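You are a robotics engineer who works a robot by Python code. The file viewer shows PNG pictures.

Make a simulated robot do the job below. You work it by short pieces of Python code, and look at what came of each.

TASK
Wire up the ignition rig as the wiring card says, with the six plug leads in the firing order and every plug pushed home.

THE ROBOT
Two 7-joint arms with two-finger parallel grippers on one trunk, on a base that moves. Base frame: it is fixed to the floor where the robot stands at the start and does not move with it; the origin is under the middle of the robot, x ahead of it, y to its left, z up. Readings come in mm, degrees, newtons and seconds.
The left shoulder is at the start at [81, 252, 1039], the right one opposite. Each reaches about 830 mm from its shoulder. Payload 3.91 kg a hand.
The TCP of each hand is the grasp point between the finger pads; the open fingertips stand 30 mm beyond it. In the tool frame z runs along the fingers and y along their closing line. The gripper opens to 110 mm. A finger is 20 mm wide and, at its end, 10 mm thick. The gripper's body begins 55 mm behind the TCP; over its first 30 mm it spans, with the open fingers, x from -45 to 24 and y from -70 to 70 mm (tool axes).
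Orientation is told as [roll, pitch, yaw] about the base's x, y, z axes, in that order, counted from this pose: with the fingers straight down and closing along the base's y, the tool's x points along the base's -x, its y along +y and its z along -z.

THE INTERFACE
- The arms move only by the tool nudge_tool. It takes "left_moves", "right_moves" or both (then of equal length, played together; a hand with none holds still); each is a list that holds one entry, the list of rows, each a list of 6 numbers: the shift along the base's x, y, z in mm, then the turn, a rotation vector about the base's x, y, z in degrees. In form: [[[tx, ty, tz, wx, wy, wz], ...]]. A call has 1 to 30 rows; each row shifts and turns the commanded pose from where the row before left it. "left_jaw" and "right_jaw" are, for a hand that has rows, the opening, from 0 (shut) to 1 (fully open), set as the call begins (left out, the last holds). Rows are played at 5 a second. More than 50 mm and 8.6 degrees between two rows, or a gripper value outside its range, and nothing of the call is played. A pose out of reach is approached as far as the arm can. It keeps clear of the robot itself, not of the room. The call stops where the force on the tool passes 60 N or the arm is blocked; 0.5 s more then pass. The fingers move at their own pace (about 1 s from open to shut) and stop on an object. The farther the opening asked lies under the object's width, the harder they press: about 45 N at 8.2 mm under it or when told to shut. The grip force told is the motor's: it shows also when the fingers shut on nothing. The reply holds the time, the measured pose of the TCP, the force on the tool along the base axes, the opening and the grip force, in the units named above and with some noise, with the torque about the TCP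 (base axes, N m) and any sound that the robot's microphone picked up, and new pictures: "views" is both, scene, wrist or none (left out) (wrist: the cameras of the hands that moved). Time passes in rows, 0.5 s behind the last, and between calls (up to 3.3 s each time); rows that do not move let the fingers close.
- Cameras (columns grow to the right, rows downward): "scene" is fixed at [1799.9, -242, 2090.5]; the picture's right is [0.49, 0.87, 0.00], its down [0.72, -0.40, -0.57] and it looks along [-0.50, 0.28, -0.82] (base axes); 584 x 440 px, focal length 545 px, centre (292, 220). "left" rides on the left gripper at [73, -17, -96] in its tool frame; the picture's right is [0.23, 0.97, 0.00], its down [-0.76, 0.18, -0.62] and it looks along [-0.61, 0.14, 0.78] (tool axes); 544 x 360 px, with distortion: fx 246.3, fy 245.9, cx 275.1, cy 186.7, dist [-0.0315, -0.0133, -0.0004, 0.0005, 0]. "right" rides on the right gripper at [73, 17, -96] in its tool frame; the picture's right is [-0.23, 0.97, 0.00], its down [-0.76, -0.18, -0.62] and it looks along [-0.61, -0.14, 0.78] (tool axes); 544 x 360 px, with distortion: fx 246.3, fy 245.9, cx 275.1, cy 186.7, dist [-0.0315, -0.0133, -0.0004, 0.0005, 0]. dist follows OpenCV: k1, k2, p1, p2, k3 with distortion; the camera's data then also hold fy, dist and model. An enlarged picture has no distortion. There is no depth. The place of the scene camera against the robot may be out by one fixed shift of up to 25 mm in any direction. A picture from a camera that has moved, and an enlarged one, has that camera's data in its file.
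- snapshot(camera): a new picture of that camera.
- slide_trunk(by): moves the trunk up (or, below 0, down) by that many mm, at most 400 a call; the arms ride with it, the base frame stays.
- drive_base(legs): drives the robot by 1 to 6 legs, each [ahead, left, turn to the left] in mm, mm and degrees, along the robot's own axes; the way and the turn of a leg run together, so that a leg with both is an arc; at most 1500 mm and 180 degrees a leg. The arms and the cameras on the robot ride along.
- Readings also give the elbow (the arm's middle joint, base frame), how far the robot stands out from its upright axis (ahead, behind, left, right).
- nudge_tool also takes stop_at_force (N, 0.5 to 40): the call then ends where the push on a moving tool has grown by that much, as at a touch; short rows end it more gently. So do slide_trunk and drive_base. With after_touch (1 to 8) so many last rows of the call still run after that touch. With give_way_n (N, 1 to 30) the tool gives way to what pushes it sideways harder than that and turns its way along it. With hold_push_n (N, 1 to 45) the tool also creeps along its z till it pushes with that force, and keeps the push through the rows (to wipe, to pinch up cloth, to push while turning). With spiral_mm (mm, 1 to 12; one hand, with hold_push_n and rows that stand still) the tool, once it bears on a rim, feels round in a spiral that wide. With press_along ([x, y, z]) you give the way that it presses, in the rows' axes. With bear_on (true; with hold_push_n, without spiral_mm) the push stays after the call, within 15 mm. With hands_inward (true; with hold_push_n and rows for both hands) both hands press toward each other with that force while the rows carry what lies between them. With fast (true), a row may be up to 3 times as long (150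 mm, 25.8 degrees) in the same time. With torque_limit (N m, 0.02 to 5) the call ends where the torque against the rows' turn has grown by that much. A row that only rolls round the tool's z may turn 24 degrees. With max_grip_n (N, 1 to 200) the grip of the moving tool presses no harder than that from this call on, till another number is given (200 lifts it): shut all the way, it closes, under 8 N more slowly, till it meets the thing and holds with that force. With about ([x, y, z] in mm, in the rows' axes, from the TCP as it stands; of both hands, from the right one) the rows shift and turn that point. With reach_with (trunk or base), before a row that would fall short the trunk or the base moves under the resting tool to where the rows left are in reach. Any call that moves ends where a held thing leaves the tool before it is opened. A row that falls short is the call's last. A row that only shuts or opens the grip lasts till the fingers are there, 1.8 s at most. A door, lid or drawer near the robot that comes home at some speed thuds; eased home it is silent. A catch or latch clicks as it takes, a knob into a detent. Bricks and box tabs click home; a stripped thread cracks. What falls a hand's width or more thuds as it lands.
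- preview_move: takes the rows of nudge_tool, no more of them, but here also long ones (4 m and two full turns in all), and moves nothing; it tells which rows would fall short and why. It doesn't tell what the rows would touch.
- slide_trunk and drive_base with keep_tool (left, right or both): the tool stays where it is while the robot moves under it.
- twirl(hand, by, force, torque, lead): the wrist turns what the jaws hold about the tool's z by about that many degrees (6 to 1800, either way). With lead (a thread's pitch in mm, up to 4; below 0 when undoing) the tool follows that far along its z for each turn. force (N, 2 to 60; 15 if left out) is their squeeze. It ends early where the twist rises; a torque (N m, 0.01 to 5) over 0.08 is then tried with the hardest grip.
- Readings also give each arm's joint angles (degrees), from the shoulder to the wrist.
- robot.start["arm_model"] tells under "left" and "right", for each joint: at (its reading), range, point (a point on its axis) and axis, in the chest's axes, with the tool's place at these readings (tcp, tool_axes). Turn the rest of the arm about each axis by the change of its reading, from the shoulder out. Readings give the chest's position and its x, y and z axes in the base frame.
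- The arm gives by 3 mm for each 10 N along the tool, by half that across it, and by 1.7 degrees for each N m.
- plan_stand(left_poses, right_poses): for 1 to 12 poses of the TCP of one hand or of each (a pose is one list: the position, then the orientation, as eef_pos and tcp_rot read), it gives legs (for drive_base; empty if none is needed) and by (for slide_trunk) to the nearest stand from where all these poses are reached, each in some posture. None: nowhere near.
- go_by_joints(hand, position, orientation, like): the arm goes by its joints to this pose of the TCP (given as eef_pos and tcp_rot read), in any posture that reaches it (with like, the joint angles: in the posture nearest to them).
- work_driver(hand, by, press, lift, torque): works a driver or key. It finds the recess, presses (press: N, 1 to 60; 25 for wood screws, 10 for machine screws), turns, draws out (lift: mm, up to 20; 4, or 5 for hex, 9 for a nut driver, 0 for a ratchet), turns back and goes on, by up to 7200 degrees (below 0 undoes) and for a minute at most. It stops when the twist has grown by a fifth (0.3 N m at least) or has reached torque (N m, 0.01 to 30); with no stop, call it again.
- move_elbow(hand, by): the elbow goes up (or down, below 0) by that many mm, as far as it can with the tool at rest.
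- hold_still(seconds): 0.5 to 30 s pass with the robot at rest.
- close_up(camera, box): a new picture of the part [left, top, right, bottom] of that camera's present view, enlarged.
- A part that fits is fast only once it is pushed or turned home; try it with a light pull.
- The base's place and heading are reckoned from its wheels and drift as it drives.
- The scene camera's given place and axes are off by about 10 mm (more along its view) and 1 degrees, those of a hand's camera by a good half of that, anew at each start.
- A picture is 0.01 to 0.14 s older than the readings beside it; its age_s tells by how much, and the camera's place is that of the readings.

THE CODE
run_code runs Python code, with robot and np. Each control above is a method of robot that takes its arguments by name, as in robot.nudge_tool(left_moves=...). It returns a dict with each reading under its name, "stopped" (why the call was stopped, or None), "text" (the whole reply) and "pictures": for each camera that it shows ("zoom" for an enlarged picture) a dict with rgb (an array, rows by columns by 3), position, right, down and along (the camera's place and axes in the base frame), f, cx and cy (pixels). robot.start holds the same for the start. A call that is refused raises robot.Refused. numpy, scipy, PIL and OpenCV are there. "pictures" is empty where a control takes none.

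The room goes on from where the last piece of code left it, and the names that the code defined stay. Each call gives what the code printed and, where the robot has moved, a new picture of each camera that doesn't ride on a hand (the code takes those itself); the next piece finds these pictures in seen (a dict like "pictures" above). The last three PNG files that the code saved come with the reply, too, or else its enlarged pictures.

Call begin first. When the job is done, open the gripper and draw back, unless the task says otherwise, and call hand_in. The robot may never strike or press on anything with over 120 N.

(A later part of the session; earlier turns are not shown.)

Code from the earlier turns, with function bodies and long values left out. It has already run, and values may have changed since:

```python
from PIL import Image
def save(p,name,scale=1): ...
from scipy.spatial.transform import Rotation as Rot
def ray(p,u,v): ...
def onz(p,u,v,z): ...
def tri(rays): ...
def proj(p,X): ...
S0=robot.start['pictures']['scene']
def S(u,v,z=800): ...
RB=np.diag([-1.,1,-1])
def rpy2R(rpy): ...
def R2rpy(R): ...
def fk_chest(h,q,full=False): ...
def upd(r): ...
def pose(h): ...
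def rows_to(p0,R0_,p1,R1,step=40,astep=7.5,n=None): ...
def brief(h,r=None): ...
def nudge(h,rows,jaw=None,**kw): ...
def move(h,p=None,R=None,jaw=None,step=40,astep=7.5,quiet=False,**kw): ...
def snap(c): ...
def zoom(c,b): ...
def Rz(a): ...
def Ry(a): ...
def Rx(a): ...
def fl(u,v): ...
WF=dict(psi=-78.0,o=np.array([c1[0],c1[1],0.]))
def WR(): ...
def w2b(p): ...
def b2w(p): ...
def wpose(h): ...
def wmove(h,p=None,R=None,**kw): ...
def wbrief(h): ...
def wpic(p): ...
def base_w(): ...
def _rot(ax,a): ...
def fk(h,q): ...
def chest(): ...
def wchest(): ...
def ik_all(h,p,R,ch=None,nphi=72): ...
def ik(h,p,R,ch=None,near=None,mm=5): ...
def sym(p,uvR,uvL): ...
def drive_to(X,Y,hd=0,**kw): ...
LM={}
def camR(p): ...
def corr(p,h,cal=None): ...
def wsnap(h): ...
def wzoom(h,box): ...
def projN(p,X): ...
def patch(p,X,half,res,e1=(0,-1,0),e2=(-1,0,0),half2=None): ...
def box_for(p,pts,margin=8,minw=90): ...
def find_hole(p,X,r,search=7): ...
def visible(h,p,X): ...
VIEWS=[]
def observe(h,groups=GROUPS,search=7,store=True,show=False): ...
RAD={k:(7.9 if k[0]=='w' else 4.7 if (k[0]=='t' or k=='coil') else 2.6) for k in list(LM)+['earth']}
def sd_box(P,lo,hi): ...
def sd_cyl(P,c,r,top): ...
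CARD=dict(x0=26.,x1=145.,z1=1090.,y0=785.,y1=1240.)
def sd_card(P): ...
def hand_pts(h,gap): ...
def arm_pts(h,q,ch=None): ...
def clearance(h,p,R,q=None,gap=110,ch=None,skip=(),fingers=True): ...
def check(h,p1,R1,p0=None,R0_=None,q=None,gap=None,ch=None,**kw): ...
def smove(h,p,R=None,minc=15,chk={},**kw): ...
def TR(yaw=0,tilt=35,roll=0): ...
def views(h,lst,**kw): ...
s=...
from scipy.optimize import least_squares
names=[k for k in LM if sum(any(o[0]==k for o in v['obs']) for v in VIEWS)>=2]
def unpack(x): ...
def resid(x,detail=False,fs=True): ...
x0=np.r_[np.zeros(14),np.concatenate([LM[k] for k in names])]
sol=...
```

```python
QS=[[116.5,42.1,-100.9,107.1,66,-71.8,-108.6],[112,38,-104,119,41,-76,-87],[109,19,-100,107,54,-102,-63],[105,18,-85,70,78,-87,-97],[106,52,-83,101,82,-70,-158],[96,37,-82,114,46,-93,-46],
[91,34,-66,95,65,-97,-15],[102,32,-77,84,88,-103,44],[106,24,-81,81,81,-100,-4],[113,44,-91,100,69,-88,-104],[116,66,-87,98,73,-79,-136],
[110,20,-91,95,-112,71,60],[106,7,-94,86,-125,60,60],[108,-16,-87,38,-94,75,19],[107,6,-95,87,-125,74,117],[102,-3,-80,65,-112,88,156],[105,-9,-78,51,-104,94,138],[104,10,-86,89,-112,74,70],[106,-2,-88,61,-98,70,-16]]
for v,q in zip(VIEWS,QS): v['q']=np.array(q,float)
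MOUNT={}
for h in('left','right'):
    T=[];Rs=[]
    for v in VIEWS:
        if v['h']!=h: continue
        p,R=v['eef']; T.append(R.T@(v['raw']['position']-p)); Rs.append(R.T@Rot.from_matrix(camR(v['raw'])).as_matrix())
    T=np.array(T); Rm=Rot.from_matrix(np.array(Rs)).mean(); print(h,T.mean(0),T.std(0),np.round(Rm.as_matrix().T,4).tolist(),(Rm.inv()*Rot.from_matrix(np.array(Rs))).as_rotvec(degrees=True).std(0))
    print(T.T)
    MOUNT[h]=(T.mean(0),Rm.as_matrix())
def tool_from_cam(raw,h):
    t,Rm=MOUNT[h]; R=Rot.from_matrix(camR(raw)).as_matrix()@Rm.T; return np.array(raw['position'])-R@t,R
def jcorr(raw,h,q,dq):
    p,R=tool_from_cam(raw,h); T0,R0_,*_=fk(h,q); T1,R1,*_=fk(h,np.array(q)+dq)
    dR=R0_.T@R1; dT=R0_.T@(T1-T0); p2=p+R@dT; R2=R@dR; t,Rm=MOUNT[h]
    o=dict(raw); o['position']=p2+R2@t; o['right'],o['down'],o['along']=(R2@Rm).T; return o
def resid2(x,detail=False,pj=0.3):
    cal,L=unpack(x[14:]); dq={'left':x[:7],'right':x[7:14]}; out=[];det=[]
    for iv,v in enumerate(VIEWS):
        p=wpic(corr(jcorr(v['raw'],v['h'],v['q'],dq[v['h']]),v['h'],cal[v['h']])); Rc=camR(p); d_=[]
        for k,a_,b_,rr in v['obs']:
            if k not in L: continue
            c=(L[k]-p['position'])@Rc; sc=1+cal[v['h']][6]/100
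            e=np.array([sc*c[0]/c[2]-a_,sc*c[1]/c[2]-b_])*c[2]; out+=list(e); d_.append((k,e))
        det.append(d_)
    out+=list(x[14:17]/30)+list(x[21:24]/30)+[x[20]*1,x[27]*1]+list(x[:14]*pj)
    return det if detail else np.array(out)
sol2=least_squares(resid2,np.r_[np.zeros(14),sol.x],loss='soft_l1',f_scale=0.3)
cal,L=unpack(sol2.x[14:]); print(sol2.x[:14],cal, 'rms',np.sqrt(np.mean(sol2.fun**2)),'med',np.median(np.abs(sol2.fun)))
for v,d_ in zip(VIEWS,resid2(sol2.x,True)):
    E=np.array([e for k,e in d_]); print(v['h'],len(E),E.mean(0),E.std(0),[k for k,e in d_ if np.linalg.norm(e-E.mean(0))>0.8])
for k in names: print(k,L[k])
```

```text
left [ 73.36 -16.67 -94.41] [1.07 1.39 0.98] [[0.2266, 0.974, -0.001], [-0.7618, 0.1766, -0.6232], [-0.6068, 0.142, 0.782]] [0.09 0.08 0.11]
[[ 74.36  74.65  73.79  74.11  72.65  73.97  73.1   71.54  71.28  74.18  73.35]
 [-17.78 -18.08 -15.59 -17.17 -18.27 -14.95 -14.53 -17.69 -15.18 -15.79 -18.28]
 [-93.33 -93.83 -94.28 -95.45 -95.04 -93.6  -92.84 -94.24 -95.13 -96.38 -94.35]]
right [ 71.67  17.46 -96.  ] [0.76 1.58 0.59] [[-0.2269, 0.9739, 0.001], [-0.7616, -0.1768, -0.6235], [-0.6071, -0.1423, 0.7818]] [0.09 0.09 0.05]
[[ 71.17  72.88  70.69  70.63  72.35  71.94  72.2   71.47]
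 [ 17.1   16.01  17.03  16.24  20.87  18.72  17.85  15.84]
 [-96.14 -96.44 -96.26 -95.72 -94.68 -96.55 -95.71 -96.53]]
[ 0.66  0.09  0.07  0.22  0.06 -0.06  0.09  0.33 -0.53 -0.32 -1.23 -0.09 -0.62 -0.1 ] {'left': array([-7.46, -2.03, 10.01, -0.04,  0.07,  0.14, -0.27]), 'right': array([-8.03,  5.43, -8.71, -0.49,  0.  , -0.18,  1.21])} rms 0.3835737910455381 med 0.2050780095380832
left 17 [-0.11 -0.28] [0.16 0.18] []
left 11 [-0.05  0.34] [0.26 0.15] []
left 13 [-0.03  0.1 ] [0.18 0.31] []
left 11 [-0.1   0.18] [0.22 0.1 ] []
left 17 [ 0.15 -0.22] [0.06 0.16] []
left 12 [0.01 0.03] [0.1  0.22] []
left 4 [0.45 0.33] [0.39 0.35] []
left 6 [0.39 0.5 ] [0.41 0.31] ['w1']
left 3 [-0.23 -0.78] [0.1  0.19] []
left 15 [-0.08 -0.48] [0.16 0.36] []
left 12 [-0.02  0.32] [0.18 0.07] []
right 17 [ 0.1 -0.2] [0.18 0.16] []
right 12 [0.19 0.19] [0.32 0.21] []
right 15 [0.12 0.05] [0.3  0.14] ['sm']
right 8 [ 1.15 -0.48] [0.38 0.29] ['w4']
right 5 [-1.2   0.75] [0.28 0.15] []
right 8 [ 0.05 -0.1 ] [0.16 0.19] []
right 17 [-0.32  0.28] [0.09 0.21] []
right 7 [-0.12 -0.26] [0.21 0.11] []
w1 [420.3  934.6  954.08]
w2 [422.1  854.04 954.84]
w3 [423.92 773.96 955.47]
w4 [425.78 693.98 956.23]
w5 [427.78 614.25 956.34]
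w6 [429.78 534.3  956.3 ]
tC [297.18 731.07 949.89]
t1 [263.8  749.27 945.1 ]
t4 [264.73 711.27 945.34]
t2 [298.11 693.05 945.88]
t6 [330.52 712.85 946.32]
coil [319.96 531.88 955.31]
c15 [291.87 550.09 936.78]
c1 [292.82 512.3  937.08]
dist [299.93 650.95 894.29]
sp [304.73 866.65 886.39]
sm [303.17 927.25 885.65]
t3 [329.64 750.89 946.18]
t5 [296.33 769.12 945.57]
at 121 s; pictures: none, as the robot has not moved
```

```python
nv=len(VIEWS)
def resid3(x,detail=False):
    cal,L=unpack(x[6*nv:]); out=[];det=[]
    for iv,v in enumerate(VIEWS):
        p=wpic(corr(v['raw'],v['h'],cal[v['h']])); dv=x[6*iv:6*iv+6]
        pos=p['position']+dv[:3]; Rc=Rot.from_rotvec(np.radians(dv[3:])).as_matrix()@camR(p); d_=[]
        for k,a_,b_,rr in v['obs']:
            if k not in L: continue
            c=(L[k]-pos)@Rc; sc=1+cal[v['h']][6]/100
            e=np.array([sc*c[0]/c[2]-a_,sc*c[1]/c[2]-b_])*c[2]; out+=list(e/0.08); d_.append((k,e))
        det.append(d_); out+=list(dv[:3]/1.5)+list(dv[3:]/0.25)
    y=x[6*nv:]; out+=list(y[:3]/6)+list(y[7:10]/6)+[y[6]/1,y[13]/1]
    return det if detail else np.array(out)
sol3=least_squares(resid3,np.r_[np.zeros(6*nv),sol.x],loss='soft_l1',f_scale=2,max_nfev=40)
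cal,L=unpack(sol3.x[6*nv:]); print(cal)
for iv,(v,d_) in enumerate(zip(VIEWS,resid3(sol3.x,True))):
    E=np.array([e for k,e in d_]); print(v['h'],len(E),E.std(0),sol3.x[6*iv:6*iv+6], b2w(v['raw']['position']).round())
for k in names: print(k,L[k])
```

```text
{'left': array([-6.46, -1.56,  7.68, -0.21, -0.1 ,  0.1 , -0.06]), 'right': array([-6.65,  1.56, -3.86, -0.65, -0.36,  0.2 ,  0.19])}
left 17 [0.05 0.03] [-0.18 -0.35 -0.45 -0.01  0.01 -0.1 ] [ 335.  668. 1241.]
left 11 [0.04 0.03] [-0.71 -0.81  0.17  0.04 -0.02 -0.05] [ 278.  618. 1214.]
left 13 [0.03 0.02] [-0.33  0.74 -0.75 -0.02 -0.    0.01] [ 259.  566. 1201.]
left 11 [0.04 0.04] [-1.33 -1.16 -1.13  0.13 -0.01  0.  ] [ 410.  612. 1206.]
left 17 [0.05 0.04] [-0.17 -0.46 -0.03 -0.14  0.05  0.02] [ 352.  709. 1248.]
left 12 [0.04 0.03] [-0.23  0.32 -0.31 -0.08  0.01 -0.05] [ 255.  679. 1186.]
left 4 [0.02 0.01] [-1.07  0.42  1.11 -0.06  0.02  0.04] [ 263.  703. 1174.]
left 6 [0.02 0.02] [-1.24  0.65 -0.01  0.02 -0.03 -0.11] [ 228.  637. 1216.]
left 3 [0. 0.] [-1.43  0.19 -0.02  0.04  0.17 -0.01] [ 267.  645. 1219.]
left 15 [0.05 0.02] [-0.64  0.41 -0.92 -0.02 -0.09  0.14] [ 349.  741. 1270.]
left 12 [0.02 0.01] [ 0.95 -0.59  0.3  -0.03  0.15 -0.03] [ 334.  897. 1320.]
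right 17 [0.04 0.04] [ 1.11  0.3   0.27 -0.03 -0.03  0.03] [ 330.  435. 1248.]
right 12 [0.06 0.04] [ 0.21 -1.03 -0.2  -0.04 -0.04  0.05] [ 323.  539. 1220.]
right 15 [0.03 0.02] [ 1.36 -0.33  0.21 -0.01 -0.02 -0.04] [ 397.  606. 1225.]
right 8 [0.03 0.05] [-0.17 -0.44 -0.33 -0.02 -0.05  0.09] [ 312.  458. 1192.]
right 5 [0.02 0.02] [ 1.57  0.57  1.54  0.1  -0.11 -0.03] [ 280.  461. 1178.]
right 8 [0.03 0.02] [ 1.53  0.92  0.21  0.07  0.03 -0.08] [ 307.  464. 1211.]
right 17 [0.03 0.05] [-0.07  0.92 -0.34  0.08 -0.02 -0.03] [ 324.  487. 1214.]
right 7 [0.02 0.03] [ 1.01 -0.35  0.8   0.01 -0.16 -0.01] [ 343.  600. 1215.]
w1 [416.57 934.01 949.7 ]
w2 [418.52 854.03 949.61]
w3 [420.42 774.08 949.51]
w4 [422.41 694.06 949.39]
w5 [424.32 613.97 949.38]
w6 [426.28 533.93 949.27]
tC [293.4  731.01 945.55]
t1 [260.03 749.23 941.51]
t4 [260.94 711.23 941.48]
t2 [294.31 693.01 941.43]
t6 [326.76 712.81 941.5 ]
coil [316.18 531.27 949.41]
c15 [287.76 549.61 931.44]
c1 [288.69 511.61 931.41]
dist [295.33 650.92 889.5 ]
sp [300.1  866.36 883.48]
sm [298.64 926.37 883.55]
t3 [325.83 750.81 941.51]
t5 [292.48 769.03 941.53]
at 121 s; pictures: none, as the robot has not moved
```

```python
CAL={h:cal[h][:6].copy() for h in cal}
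LB={k:w2b(L[k]) for k in names}
d=LB['w1']-LB['w6']; WF['psi']=np.degrees(np.arctan2(d[1],d[0]))-90
WF['o']=np.r_[(LB['tC']-WR()@np.array([293,731,0]))[:2],0]
for k in names: LM[k]=b2w(LB[k]); print(k,LM[k])
print(WF,base_w())
smove('right',[230,330,1050],TR(0,35,0))
smove('right',[170,200,950],TR(0,35,0))
s=wsnap('right'); save(s,'a.png',2); V1=s
```

```text
w1 [421.06 930.95 949.7 ]
w2 [421.07 850.95 949.61]
w3 [421.03 770.98 949.51]
w4 [421.08 690.94 949.39]
w5 [421.05 610.82 949.38]
w6 [421.06 530.76 949.27]
tC [293.   731.   945.55]
t1 [260.09 750.02 941.51]
t4 [260.08 712.01 941.48]
t2 [292.99 692.99 941.43]
t6 [325.91 712.   941.5 ]
coil [310.94 530.77 949.41]
c15 [282.97 549.79 931.44]
c1 [282.97 511.78 931.41]
dist [292.99 650.89 889.5 ]
sp [302.98 866.15 883.48]
sm [302.98 926.18 883.55]
t3 [325.9  750.01 941.51]
t5 [293.01 769.03 941.53]
{'psi': np.float64(-76.61082740098665), 'o': array([282.77, 351.71,   0.  ])} [-234.73  480.85   -2.49]
right W [ 228.34  329.61 1050.3 ] z [0.57, 0.01, -0.82] x [0.82, 0.0, 0.58] F [ 0.95 -0.33 -0.1 ] gap 110.1 g 0.0 q [100, 39, -92, 123, -129, 83, 84] elb [  42.   28. 1220.] stop None
right W [171.79 199.99 950.7 ] z [0.57, -0.0, -0.82] x [0.82, 0.0, 0.57] F [-0.75 -0.13  0.3 ] gap 110.1 g 0.1 q [88, 64, -100, 132, -146, 67, 79] elb [ -76.  -66. 1185.] stop None
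at 125 s; pictures: scene, a.png
```

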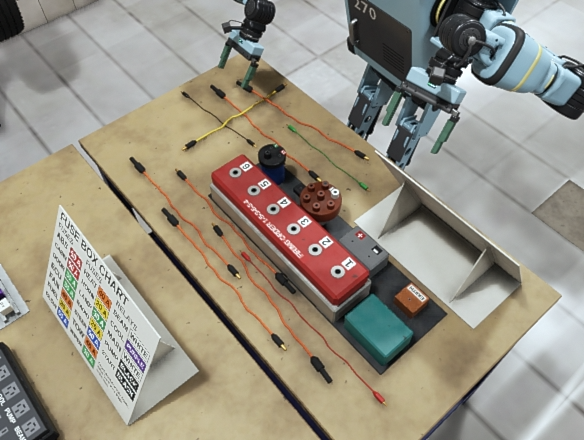

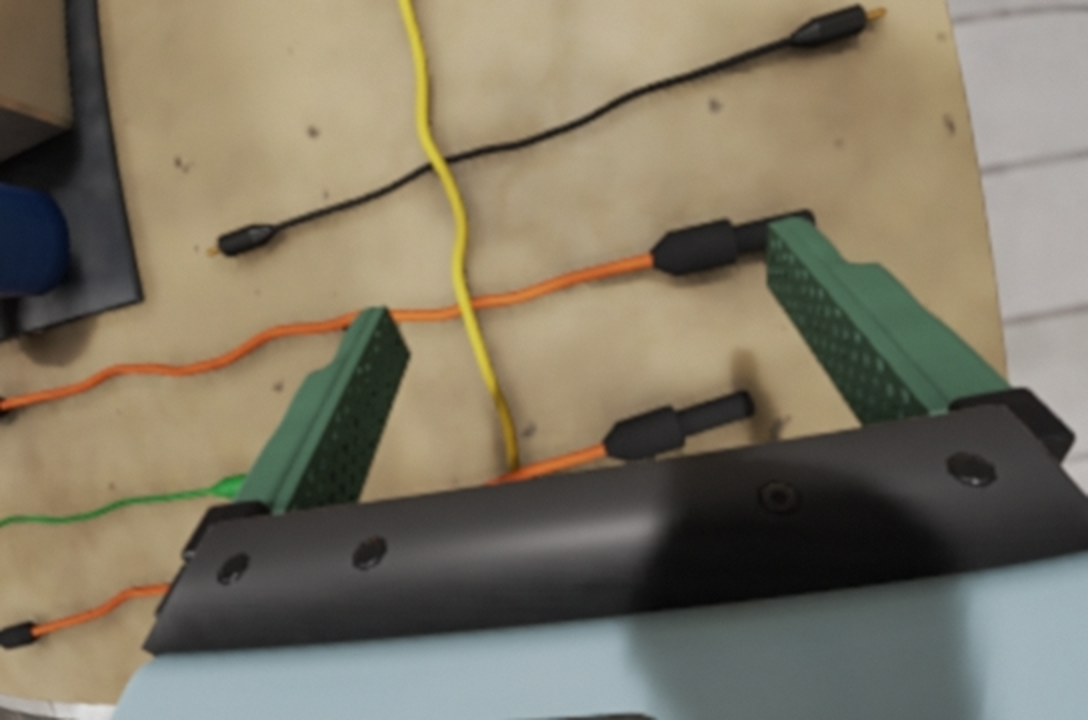

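```python
from PIL import ImageDraw
def grid_patch(p,X,hw,hh,res=0.12,step=10,e1=(0,-1,0),e2=(-1,0,0)):
    im,P=patch(p,X,hw,res,e1,e2,half2=hh); im=Image.fromarray(im); d=ImageDraw.Draw(im)
    for g in np.arange(-int(hw/step)*step,hw+.1,step):
        x=(g+hw)/res; d.line([(x,0),(x,8)],fill=(0,0,255)); d.line([(x,im.height-8),(x,im.height)],fill=(0,0,255)); d.text((x+2,8),str(int(g)),fill=(0,0,255))
    for g in np.arange(-int(hh/step)*step,hh+.1,step):
        y=(g+hh)/res; d.line([(0,y),(8,y)],fill=(0,0,255)); d.text((10,y-5),str(int(g)),fill=(0,0,255))
    return np.array(im)
def look(h,X,hw,hh,res=0.12,s=None,**kw):
    s=s or wsnap(h); X=np.array(X,float); e1=np.array(kw.get('e1',(0,-1,0)),float); e2=np.array(kw.get('e2',(-1,0,0)),float)
    z=wzoom(h,box_for(s,[X+a*hw*e1+b*hh*e2 for a in(-1,1) for b in(-1,1)],1)); return grid_patch(z,X,hw,hh,res,**kw),z
Xb=onz(V1,340,213,822); Xk=onz(V1,420,12,817); Xk2=onz(V1,120,120,817); print(Xb,Xk,Xk2)
i1,Z1=look('right',Xb,55,20,s=V1); i2,Z2=look('right',Xk2,55,20,s=V1)
spots=[onz(V1,u/2-.25,v/2-.25,810) for u,v in[(313,131),(714,105),(181,163),(528,430)]]
ZS1=[look('right',X,15,15,s=V1)[1] for X in spots]
smove('right',[230,320,950],TR(0,35,0)); robot.hold_still(seconds=0.5)
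V2=wsnap('right'); save(V2,'a.png',2)
for X,z1 in zip(spots,ZS1):
    if not visible('right',V2,X): continue
    z2=look('right',X,15,15,s=V2)[1]; sc=[]
    for zz in np.arange(802,818,0.25):
        Xz=onz(z1,*proj(z1,X),zz); a_=patch(z1,Xz,9,0.3)[0].mean(2); b_=patch(z2,Xz,9,0.3)[0].mean(2); sc.append((np.corrcoef(a_.ravel(),b_.ravel())[0,1],zz))
    print(X,max(sc))
save(np.vstack([i1,i2]),'p.png')
```

```text
[120.63 166.95 822.  ] [298.46  58.65 817.  ] [265.95 390.47 817.  ]
right W [228.73 320.89 948.6 ] z [0.58, -0.01, -0.82] x [0.82, -0.0, 0.58] F [0.53 0.49 0.5 ] gap 110.1 g 0.1 q [88, 39, -98, 118, -144, 77, 87] elb [  34.   31. 1163.] stop None
[317.58 336.39 810.  ] (np.float64(0.3113096688385924), np.float64(817.75))
[276.7  121.75 810.  ] (np.float64(-0.005888577979102313), np.float64(817.75))
[322.97 425.87 810.  ] (np.float64(0.07757278083595663), np.float64(817.75))
[129.54 247.34 810.  ] (np.float64(0.28562410373008884), np.float64(813.0))
at 127 s; pictures: scene, a.png, p.png
```

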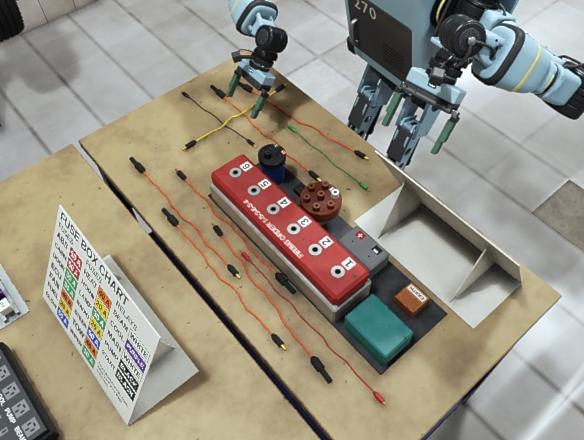

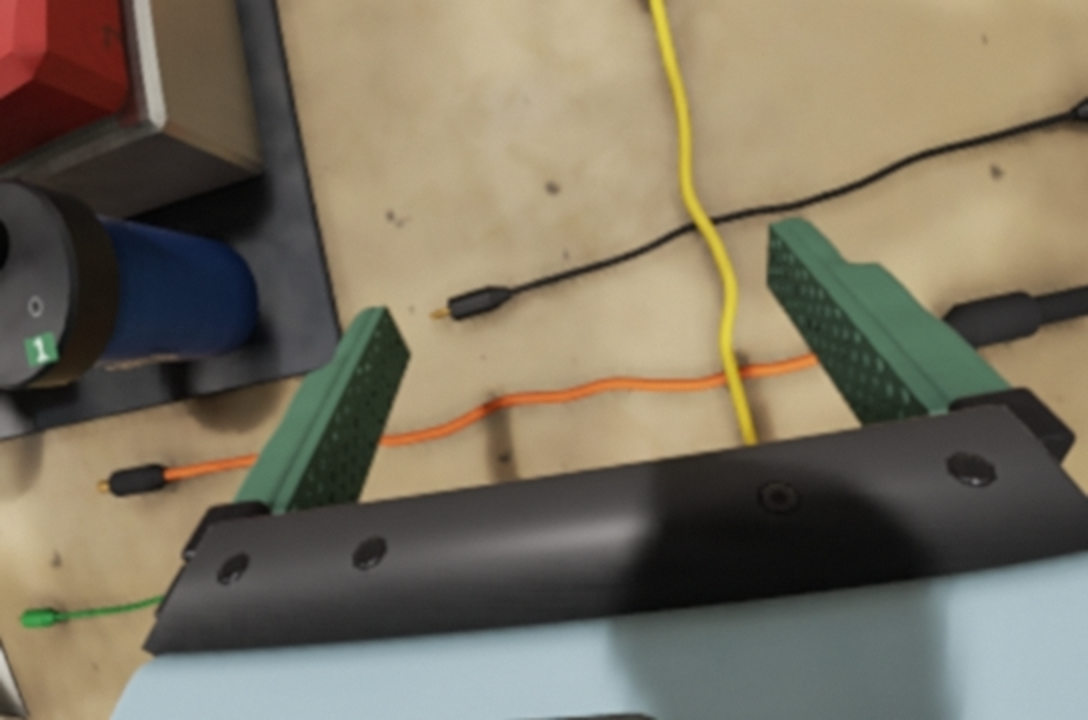

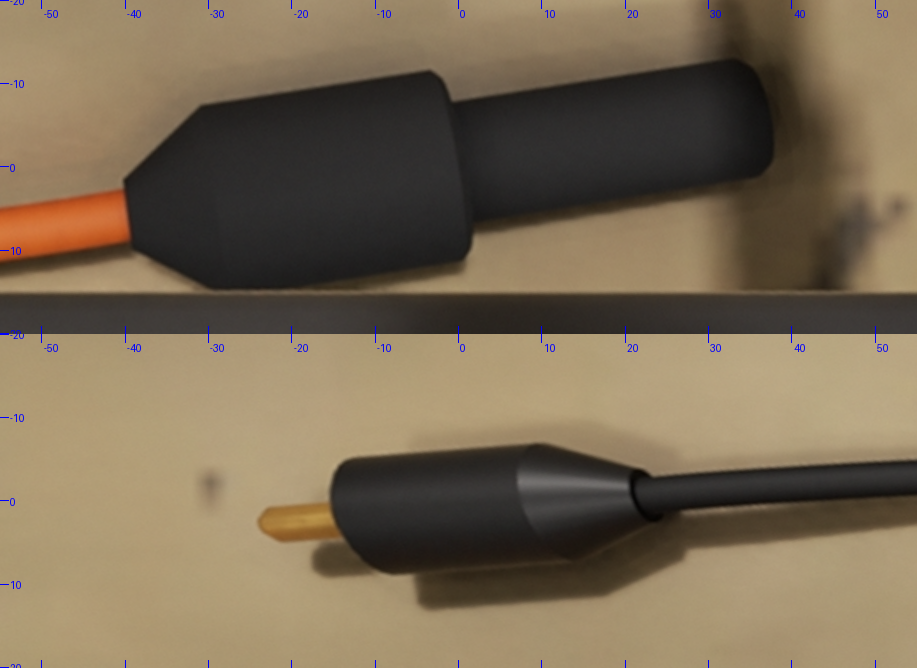

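```python
def T2(A,p1,B,p2): return tri([ray(A,p1[0]/2-.25,p1[1]/2-.25),ray(B,p2[0]/2-.25,p2[1]/2-.25)])
for p1,p2 in[((313,131),(552,187)),((714,105),(996,172)),((178,162),(391,216)),((326,194),(567,255)),((279,386),(504,457)),((143,302),(340,360)),((210,252),(431,316))]:
    print(T2(V1,p1,V2,p2))
smove('right',[190,600,960],TR(15,35,0)); robot.hold_still(seconds=0.5)
V3=wsnap('right'); save(V3,'a.png',2)
```

```text
(array([309.95, 327.65, 825.37]), [0.6, 0.6])
(array([270.78, 125.8 , 827.29]), [0.7, 0.7])
(array([315.7 , 413.26, 825.94]), [0.6, 0.6])
(array([275.28, 326.79, 826.36]), [0.5, 0.5])
(array([179.84, 380.15, 824.29]), [0.4, 0.4])
(array([247.15, 464.55, 817.71]), [1.6, 1.6])
(array([260.2 , 401.67, 828.82]), [0.1, 0.1])
right W [188.84 597.23 961.2 ] z [0.56, 0.15, -0.82] x [0.79, 0.21, 0.58] F [-0.29  0.07  0.6 ] gap 110.1 g 0.1 q [88, -3, -97, 96, -141, 83, 86] elb [  96.  262. 1146.] stop None
at 129 s; pictures: scene, a.png
```

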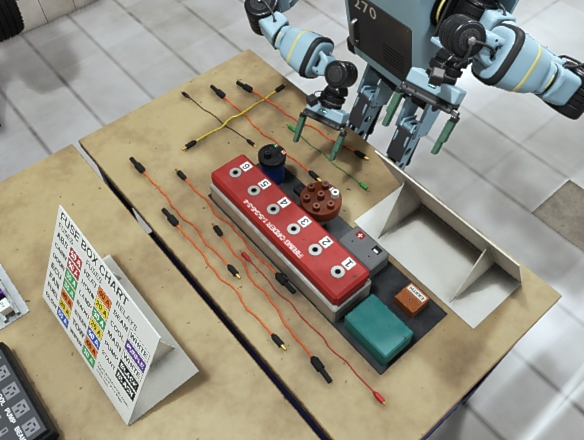

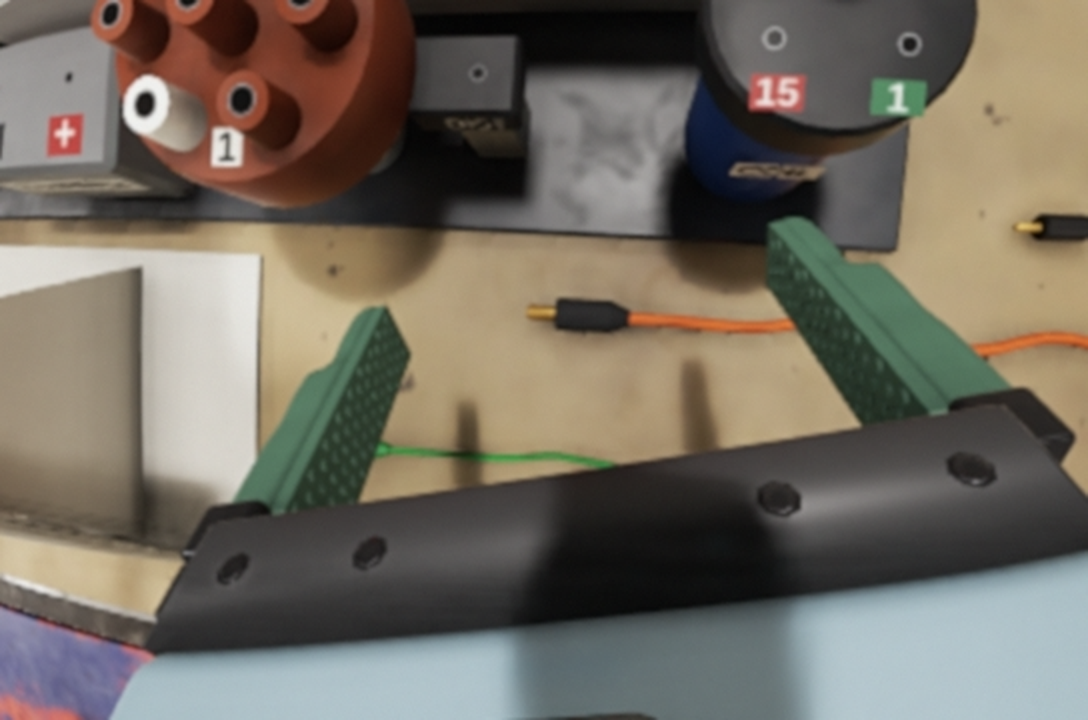

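```python
i1,Z1=look('right',onz(V3,290,157,831),50,18,s=V3,res=0.1); save(i1,'p.png')
smove('right',[130,350,1150],TR(0,35,0))
RIG=dict(w1=(421,931,949.5),w2=(421,851,949.5),w3=(421,771,949.5),w4=(421,691,949.5),w5=(421,611,949.5),w6=(421,531,949.5),tC=(293,731,945.5),coil=(311,531,949.5),c15=(283,550,931.5),c1=(283,512,931.5),dist=(293,651,889.5),sp=(303,866,883.5),sm=(303,926,883.5))
for k,a_ in dict(t1=150,t5=90,t3=30,t6=-30,t2=-90,t4=-150).items(): RIG[k]=(293+38*np.cos(np.radians(a_)),731+38*np.sin(np.radians(a_)),941.5)
RIG={k:np.array(v,float) for k,v in RIG.items()}
for k in RIG: LM[k]=RIG[k].copy()
# rough PnP from hand-picked pixels
pp={'w1':(676,542),'w2':(630,498),'w3':(588,457),'w4':(547,417),'w5':(508,380),'w6':(471,344),'t1':(672,383),'tC':(642,388),'coil':(535,305),'sp':(708,492),'sm':(742,523)}
sw=wpic(S0)
def fitcam(p0,pts,obs,w=(25,1.5),sig=0.5):
    def mk(x):
        q=dict(p0); q['position']=p0['position']+x[:3]; q['right'],q['down'],q['along']=(Rot.from_rotvec(np.radians(x[3:])).as_matrix()@Rot.from_matrix(camR(p0)).as_matrix()).T; return q
    def f(x):
        q=mk(x); c=(pts-q['position'])@camR(q); return np.r_[((c[:,:2]/c[:,2:]-obs)*c[:,2:]/sig).ravel(),x[:3]/w[0],x[3:]/w[1]]
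    s=least_squares(f,np.zeros(6),loss='soft_l1',f_scale=2); return mk(s.x),s.x,s.fun[:-6].reshape(-1,2)*sig
SC,x_,e=fitcam(sw,np.array([RIG[k] for k in pp]),np.array([((u/2-.25-292)/545,(v/2-.25-220)/545) for u,v in pp.values()]),w=(40,2),sig=1.5)
print(x_,e.std())
def szoom(box):
    z=zoom('scene',box); q=dict(z)
    for k in('position','right','down','along'): q[k]=SC[k]
    return q
def sbox(pts,margin=3,minw=96):
    uv=projN(SC,np.array(pts,float)).reshape(-1,2); lo=uv.min(0)-margin; hi=uv.max(0)+margin
    c=(lo+hi)/2; w=min(583,max(minw,hi[0]-lo[0],(hi[1]-lo[1])*584/440)); hh=w*440/584
    x0=np.clip(c[0]-w/2,0,584-w); y0=np.clip(c[1]-hh/2,0,440-hh); return [x0,y0,x0+w,y0+hh]
pts=[];obs=[]
for g in [['w1','w2','w3'],['w4','w5','w6'],['tC','t1','t2','t3','t4','t5','t6','dist'],['coil','c15','c1'],['sp','sm']]:
    z=szoom(sbox([RIG[k] for k in g],10))
    for k in g:
        Xf,sc,e,rr,im=find_hole(z,RIG[k],RAD[k],6); print(k,Xf-RIG[k],round(sc),round(e,3),round(rr,2))
        if sc>20 and e<0.08: u,v=proj(z,Xf); pts.append(RIG[k]); obs.append(((u-z['cx'])/z['f'],(v-z['cy'])/z['f']))
SC,x_,e=fitcam(SC,np.array(pts),np.array(obs),w=(30,2),sig=0.1); print(x_,e.std(0),SC['position'])
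```

```text
right W [ 131.    351.65 1147.2 ] z [0.57, -0.0, -0.82] x [0.82, -0.0, 0.57] F [-0.59  0.55  0.2 ] gap 110.1 g 0.0 q [110, 36, -82, 139, -112, 100, 97] elb [  51.   46. 1276.] stop None
[  0.48  33.45 -84.58  -2.12   2.17   2.86] 2.3816313767014905
w1 [ 0.36 -1.28  0.  ] 186 0.017 7.25
w2 [0.36 0.24 0.  ] 190 0.016 7.26
w3 [0.38 1.5  0.  ] 194 0.014 7.26
w4 [0.37 2.34 0.  ] 175 0.016 7.23
w5 [0.38 2.9  0.  ] 172 0.018 7.26
w6 [0.37 3.17 0.  ] 170 0.016 7.25
tC [ 0.34 -3.11  0.  ] 127 0.019 4.3
t1 [-0.01 -4.6   0.  ] 181 0.023 4.46
t2 [ 0.05 -3.04  0.  ] 137 0.021 4.26
t3 [ 0.27 -2.16  0.  ] 158 0.017 4.28
t4 [-0.08 -4.42  0.  ] 93 0.023 4.32
t5 [ 0.26 -3.5   0.  ] 133 0.022 4.3
t6 [ 0.18 -1.89  0.  ] 151 0.021 4.27
dist [-2.97 -5.08  0.  ] 107 0.022 2.19
coil [ 0.05 -1.84  0.  ] 147 0.018 4.25
c15 [-1.09 -3.77  0.  ] 131 0.027 2.26
c1 [-1.24 -4.01  0.  ] 130 0.032 2.28
sp [-2.8  -6.41  0.  ] 138 0.033 2.32
sm [-2.67 -7.21  0.  ] 67 0.023 2.27
[-27.58 -20.73  68.65   1.56  -2.54  -0.71] [0.03 0.02] [ 901.78 1351.13 2074.57]
at 131 s; pictures: scene, p.png
```

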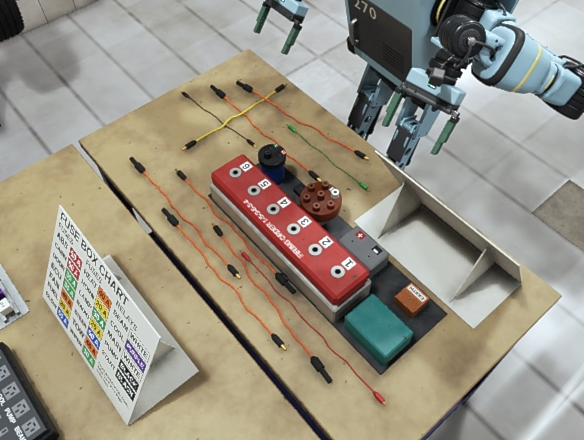

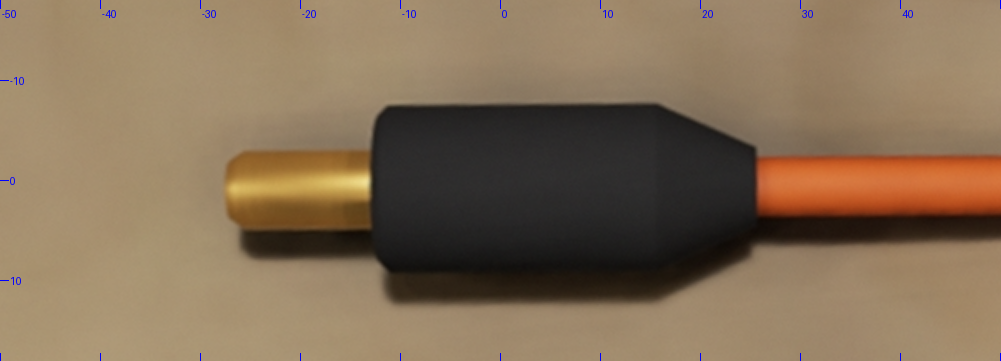

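```python
def smap(z=826,x0=-30,x1=760,y0=-30,y1=1320,res=1.0,name='map.png',tiles=((90,40,350,236),(230,70,490,266),(110,150,370,346),(240,200,520,411),(220,229,500,440))):
    Xc=np.array([(x0+x1)/2,(y0+y1)/2,z]); out=None
    for b in ((0,0,584,440),)+tuple(tiles):
        zz=szoom(b); im,P=patch(zz,Xc,(y1-y0)/2,res,half2=(x1-x0)/2); uv=projN(zz,P); m=(uv[...,0]>3)&(uv[...,0]<580)&(uv[...,1]>3)&(uv[...,1]<436)
        if out is None: out=im
        else: out[m]=im[m]
    im=Image.fromarray(out); d=ImageDraw.Draw(im)
    for Y in range(int(np.ceil(y0/100))*100,int(y1),100):
        for X in range(int(np.ceil(x0/100))*100,int(x1),100):
            u,v=(y1-Y)/res,(x1-X)/res; d.line([(u-3,v),(u+3,v)],fill=(0,0,255)); d.line([(u,v-3),(u,v+3)],fill=(0,0,255))
        d.text(((y1-Y)/res-8,im.height-12),str(Y),fill=(0,0,255))
    for X in range(int(np.ceil(x0/100))*100,int(x1),100): d.text((2,(x1-X)/res-5),str(X),fill=(0,0,255))
    im.save(name); return im
smap();
```

```text
at 131 s; pictures: map.png
```

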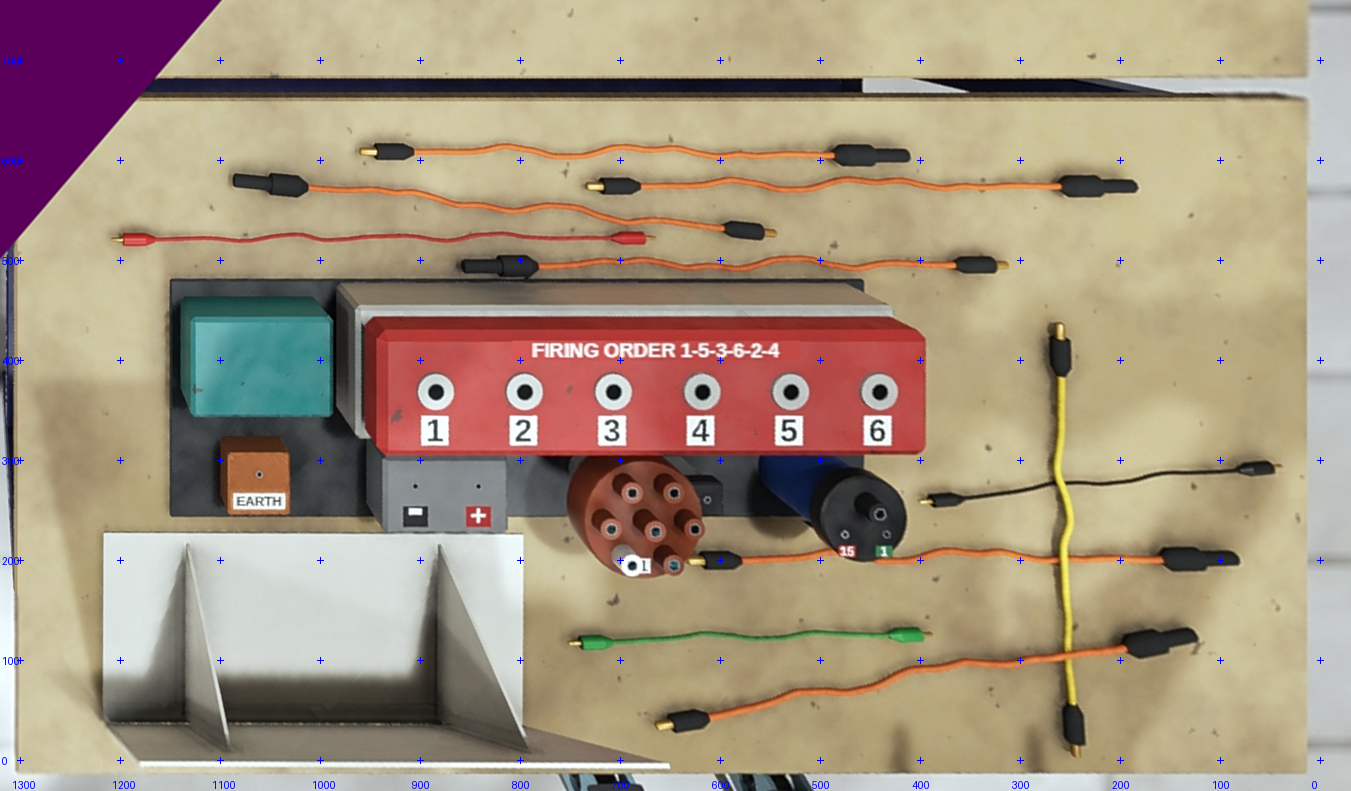

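```python
TZ=823.
CARD.update(x0=36.,x1=150.,z1=1112.,y0=795.,y1=1218.)
def sd_card(P):
    a=np.array([CARD['x0'],0,TZ]); t=np.array([CARD['x1']-CARD['x0'],0,CARD['z1']-TZ]); L=np.linalg.norm(t); t=t/L; n=np.array([t[2],0,-t[0]])
    Q=np.stack([(P-a)@n,P[...,1],(P-a)@t],-1); d=sd_box(Q,[-3,CARD['y0'],0],[6,CARD['y1'],L])
    for y in (881,1133):
        d=np.minimum(d,np.maximum(sd_box(P,[60,y-3,TZ],[217,y+3,1040]),((P[...,0]-217)*0.9+(P[...,2]-TZ)*0.42)))
    return d
ENV=dict(table=lambda P:sd_box(P,[-12,12,TZ-45],[1400,1305,TZ]),card=sd_card,
  engine=lambda P:sd_box(P,[370,478,TZ],[472,984,944]),cap=lambda P:sd_cyl(P,(293,731),58,922),coil=lambda P:sd_cyl(P,(296,531),39,931.5),
  distb=lambda P:sd_box(P,[280,638,TZ],[306,690,889.5]),supply=lambda P:sd_box(P,[257,840,TZ],[335,952,883.5]),earth=lambda P:sd_box(P,[268,1040,TZ],[328,1102,865]),
  teal=lambda P:sd_box(P,[365,1003,TZ],[468,1140,885]),card2=lambda P:sd_box(P,[770,400,TZ],[1060,950,1130]))
smove('right',[200,380,1150],Rz(0)@Ry(-60)@Rz(180)@RB)
smove('left',[200,680,1200],Rz(-60)@Ry(-85)@Rz(180)@RB)
s=wsnap('left'); save(s,'a.png',2)
p,R=wpose('right')
z=wzoom('left',box_for(s,[p+R@np.array(v) for v in[(0,0,40),(100,0,-100),(0,0,-240),(-60,0,-100)]])); save(z,'z.png',2); ZH=z
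z=szoom(sbox([p+R@np.array(v) for v in[(0,70,40),(0,-70,40),(100,0,-100),(0,0,-240),(-60,0,-100)]])); save(z,'z2.png',1.5)
```

```text
right W [ 200.27  379.26 1150.6 ] z [0.87, 0.0, -0.5] x [0.5, 0.0, 0.87] F [-0.17 -0.27  0.2 ] gap 110.1 g 0.2 q [108, 30, -93, 135, -146, 98, 99] elb [  68.   75. 1262.] stop None
Traceback (most recent call last):
  File "code35", line 14, in <module>
    smove('left',[200,680,1200],Rz(-60)@Ry(-85)@Rz(180)@RB)
    ~~~~~^^^^^^^^^^^^^^^^^^^^^^^^^^^^^^^^^^^^^^^^^^^^^^^^^^
  File "code24", line 61, in smove
    if not c['ok'] or c['clear'][0]<minc: raise RuntimeError(('check',h,p,c))
                                          ^^^^^^^^^^^^^^^^^^^^^^^^^^^^^^^^^^^
RuntimeError: ('check', 'left', [200, 680, 1200], {'ok': np.False_, 'clear': (57.7, 'card', [0.0, 0.0, -135.0]), 'margin': 3.1, 'jump': 57, 'q': array([ -15.,  112.,   13.,  129.,   63.,   22., -151.])})
at 132 s; pictures: scene
```

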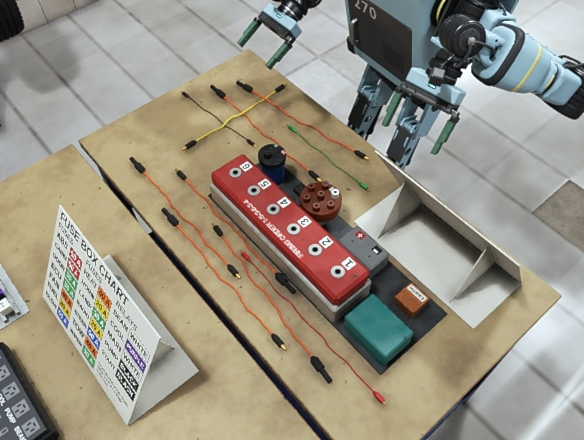

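```python
def cam_of(h,p,R):
    t,Rm=MOUNT[h]; Rc=R@Rm; return dict(position=np.array(p,float)+R@t+Rc@CAL[h][:3],right=Rc[:,0],down=Rc[:,1],along=Rc[:,2],f=246.3,fy=245.9,cx=275.1,cy=186.7)
MOUNT['left']=(np.array([73.,-17,-96]),MOUNT['left'][1]); MOUNT['right']=(np.array([73.,17,-96]),MOUNT['right'][1])
p,R=wpose('right'); tgt=p-80*R[:,2]
for yaw in(-30,-50,-70):
  for tilt in(50,70):
    for roll in(30,60,90,120):
        R1=TR(yaw,tilt,roll); c=check('left',[240,680,1220],R1); uv=proj(cam_of('left',[240,680,1220],R1),tgt)
        if c['ok'] and 60<uv[0]<480 and 30<uv[1]<200: print(yaw,tilt,roll,c,uv)
```

```text
-70 50 30 {'ok': np.True_, 'clear': (94.5, 'card', 'arm'), 'margin': 2.5, 'jump': 11, 'q': array([  83.,   60.,  -46.,  110.,  107.,  -71., -169.])} [477.69 108.34]
-70 50 60 {'ok': np.True_, 'clear': (105.9, 'card', 'arm'), 'margin': 22.3, 'jump': 11, 'q': array([  90.,   63.,  -55.,  110.,  110.,  -67., -141.])} [403.62 182.86]
-70 70 60 {'ok': np.True_, 'clear': (83.4, 'card', 'arm'), 'margin': 15.8, 'jump': 9, 'q': array([  76.,   69.,  -49.,  114.,  123.,  -46., -156.])} [346.15 181.44]
-70 70 90 {'ok': np.True_, 'clear': (82.6, 'card', [-22.0, -70.0, -85.0]), 'margin': 22.5, 'jump': 8, 'q': array([  76.,   69.,  -49.,  114.,  123.,  -46., -126.])} [283.22 196.14]
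-70 70 120 {'ok': np.True_, 'clear': (77.4, 'card', [-10.0, -64.9, 30.0]), 'margin': 21.1, 'jump': 8, 'q': array([ 76.,  69., -49., 114., 123., -46., -96.])} [220.43 185.34]
at 132 s; pictures: none, as the robot has not moved
```

```python
smove('left',[230,680,1230],TR(-65,70,60)); robot.hold_still(seconds=.5)
s=wsnap('left'); save(s,'a.png',2)
p,R=wpose('right')
im,ZH=look('left',p-90*R[:,2],150,110,res=0.28,s=s,e1=R[:,2],e2=-R[:,0]); save(im,'z.png')
z=szoom(sbox([p+R@np.array(v) for v in[(0,70,40),(0,-70,40),(100,0,-100),(0,0,-240),(-60,0,-100)]])); save(z,'z2.png',1.5)
```

```text
left W [ 230.42  677.79 1230.4 ] z [0.4, -0.85, -0.34] x [0.86, 0.21, 0.47] F [-0.07  0.12  0.5 ] gap 109.8 g 0.1 q [107, 75, -83, 119, 128, -33, -154] elb [ -74. 1041. 1246.] stop None
at 135 s; pictures: scene, a.png, z.png, z2.png
```

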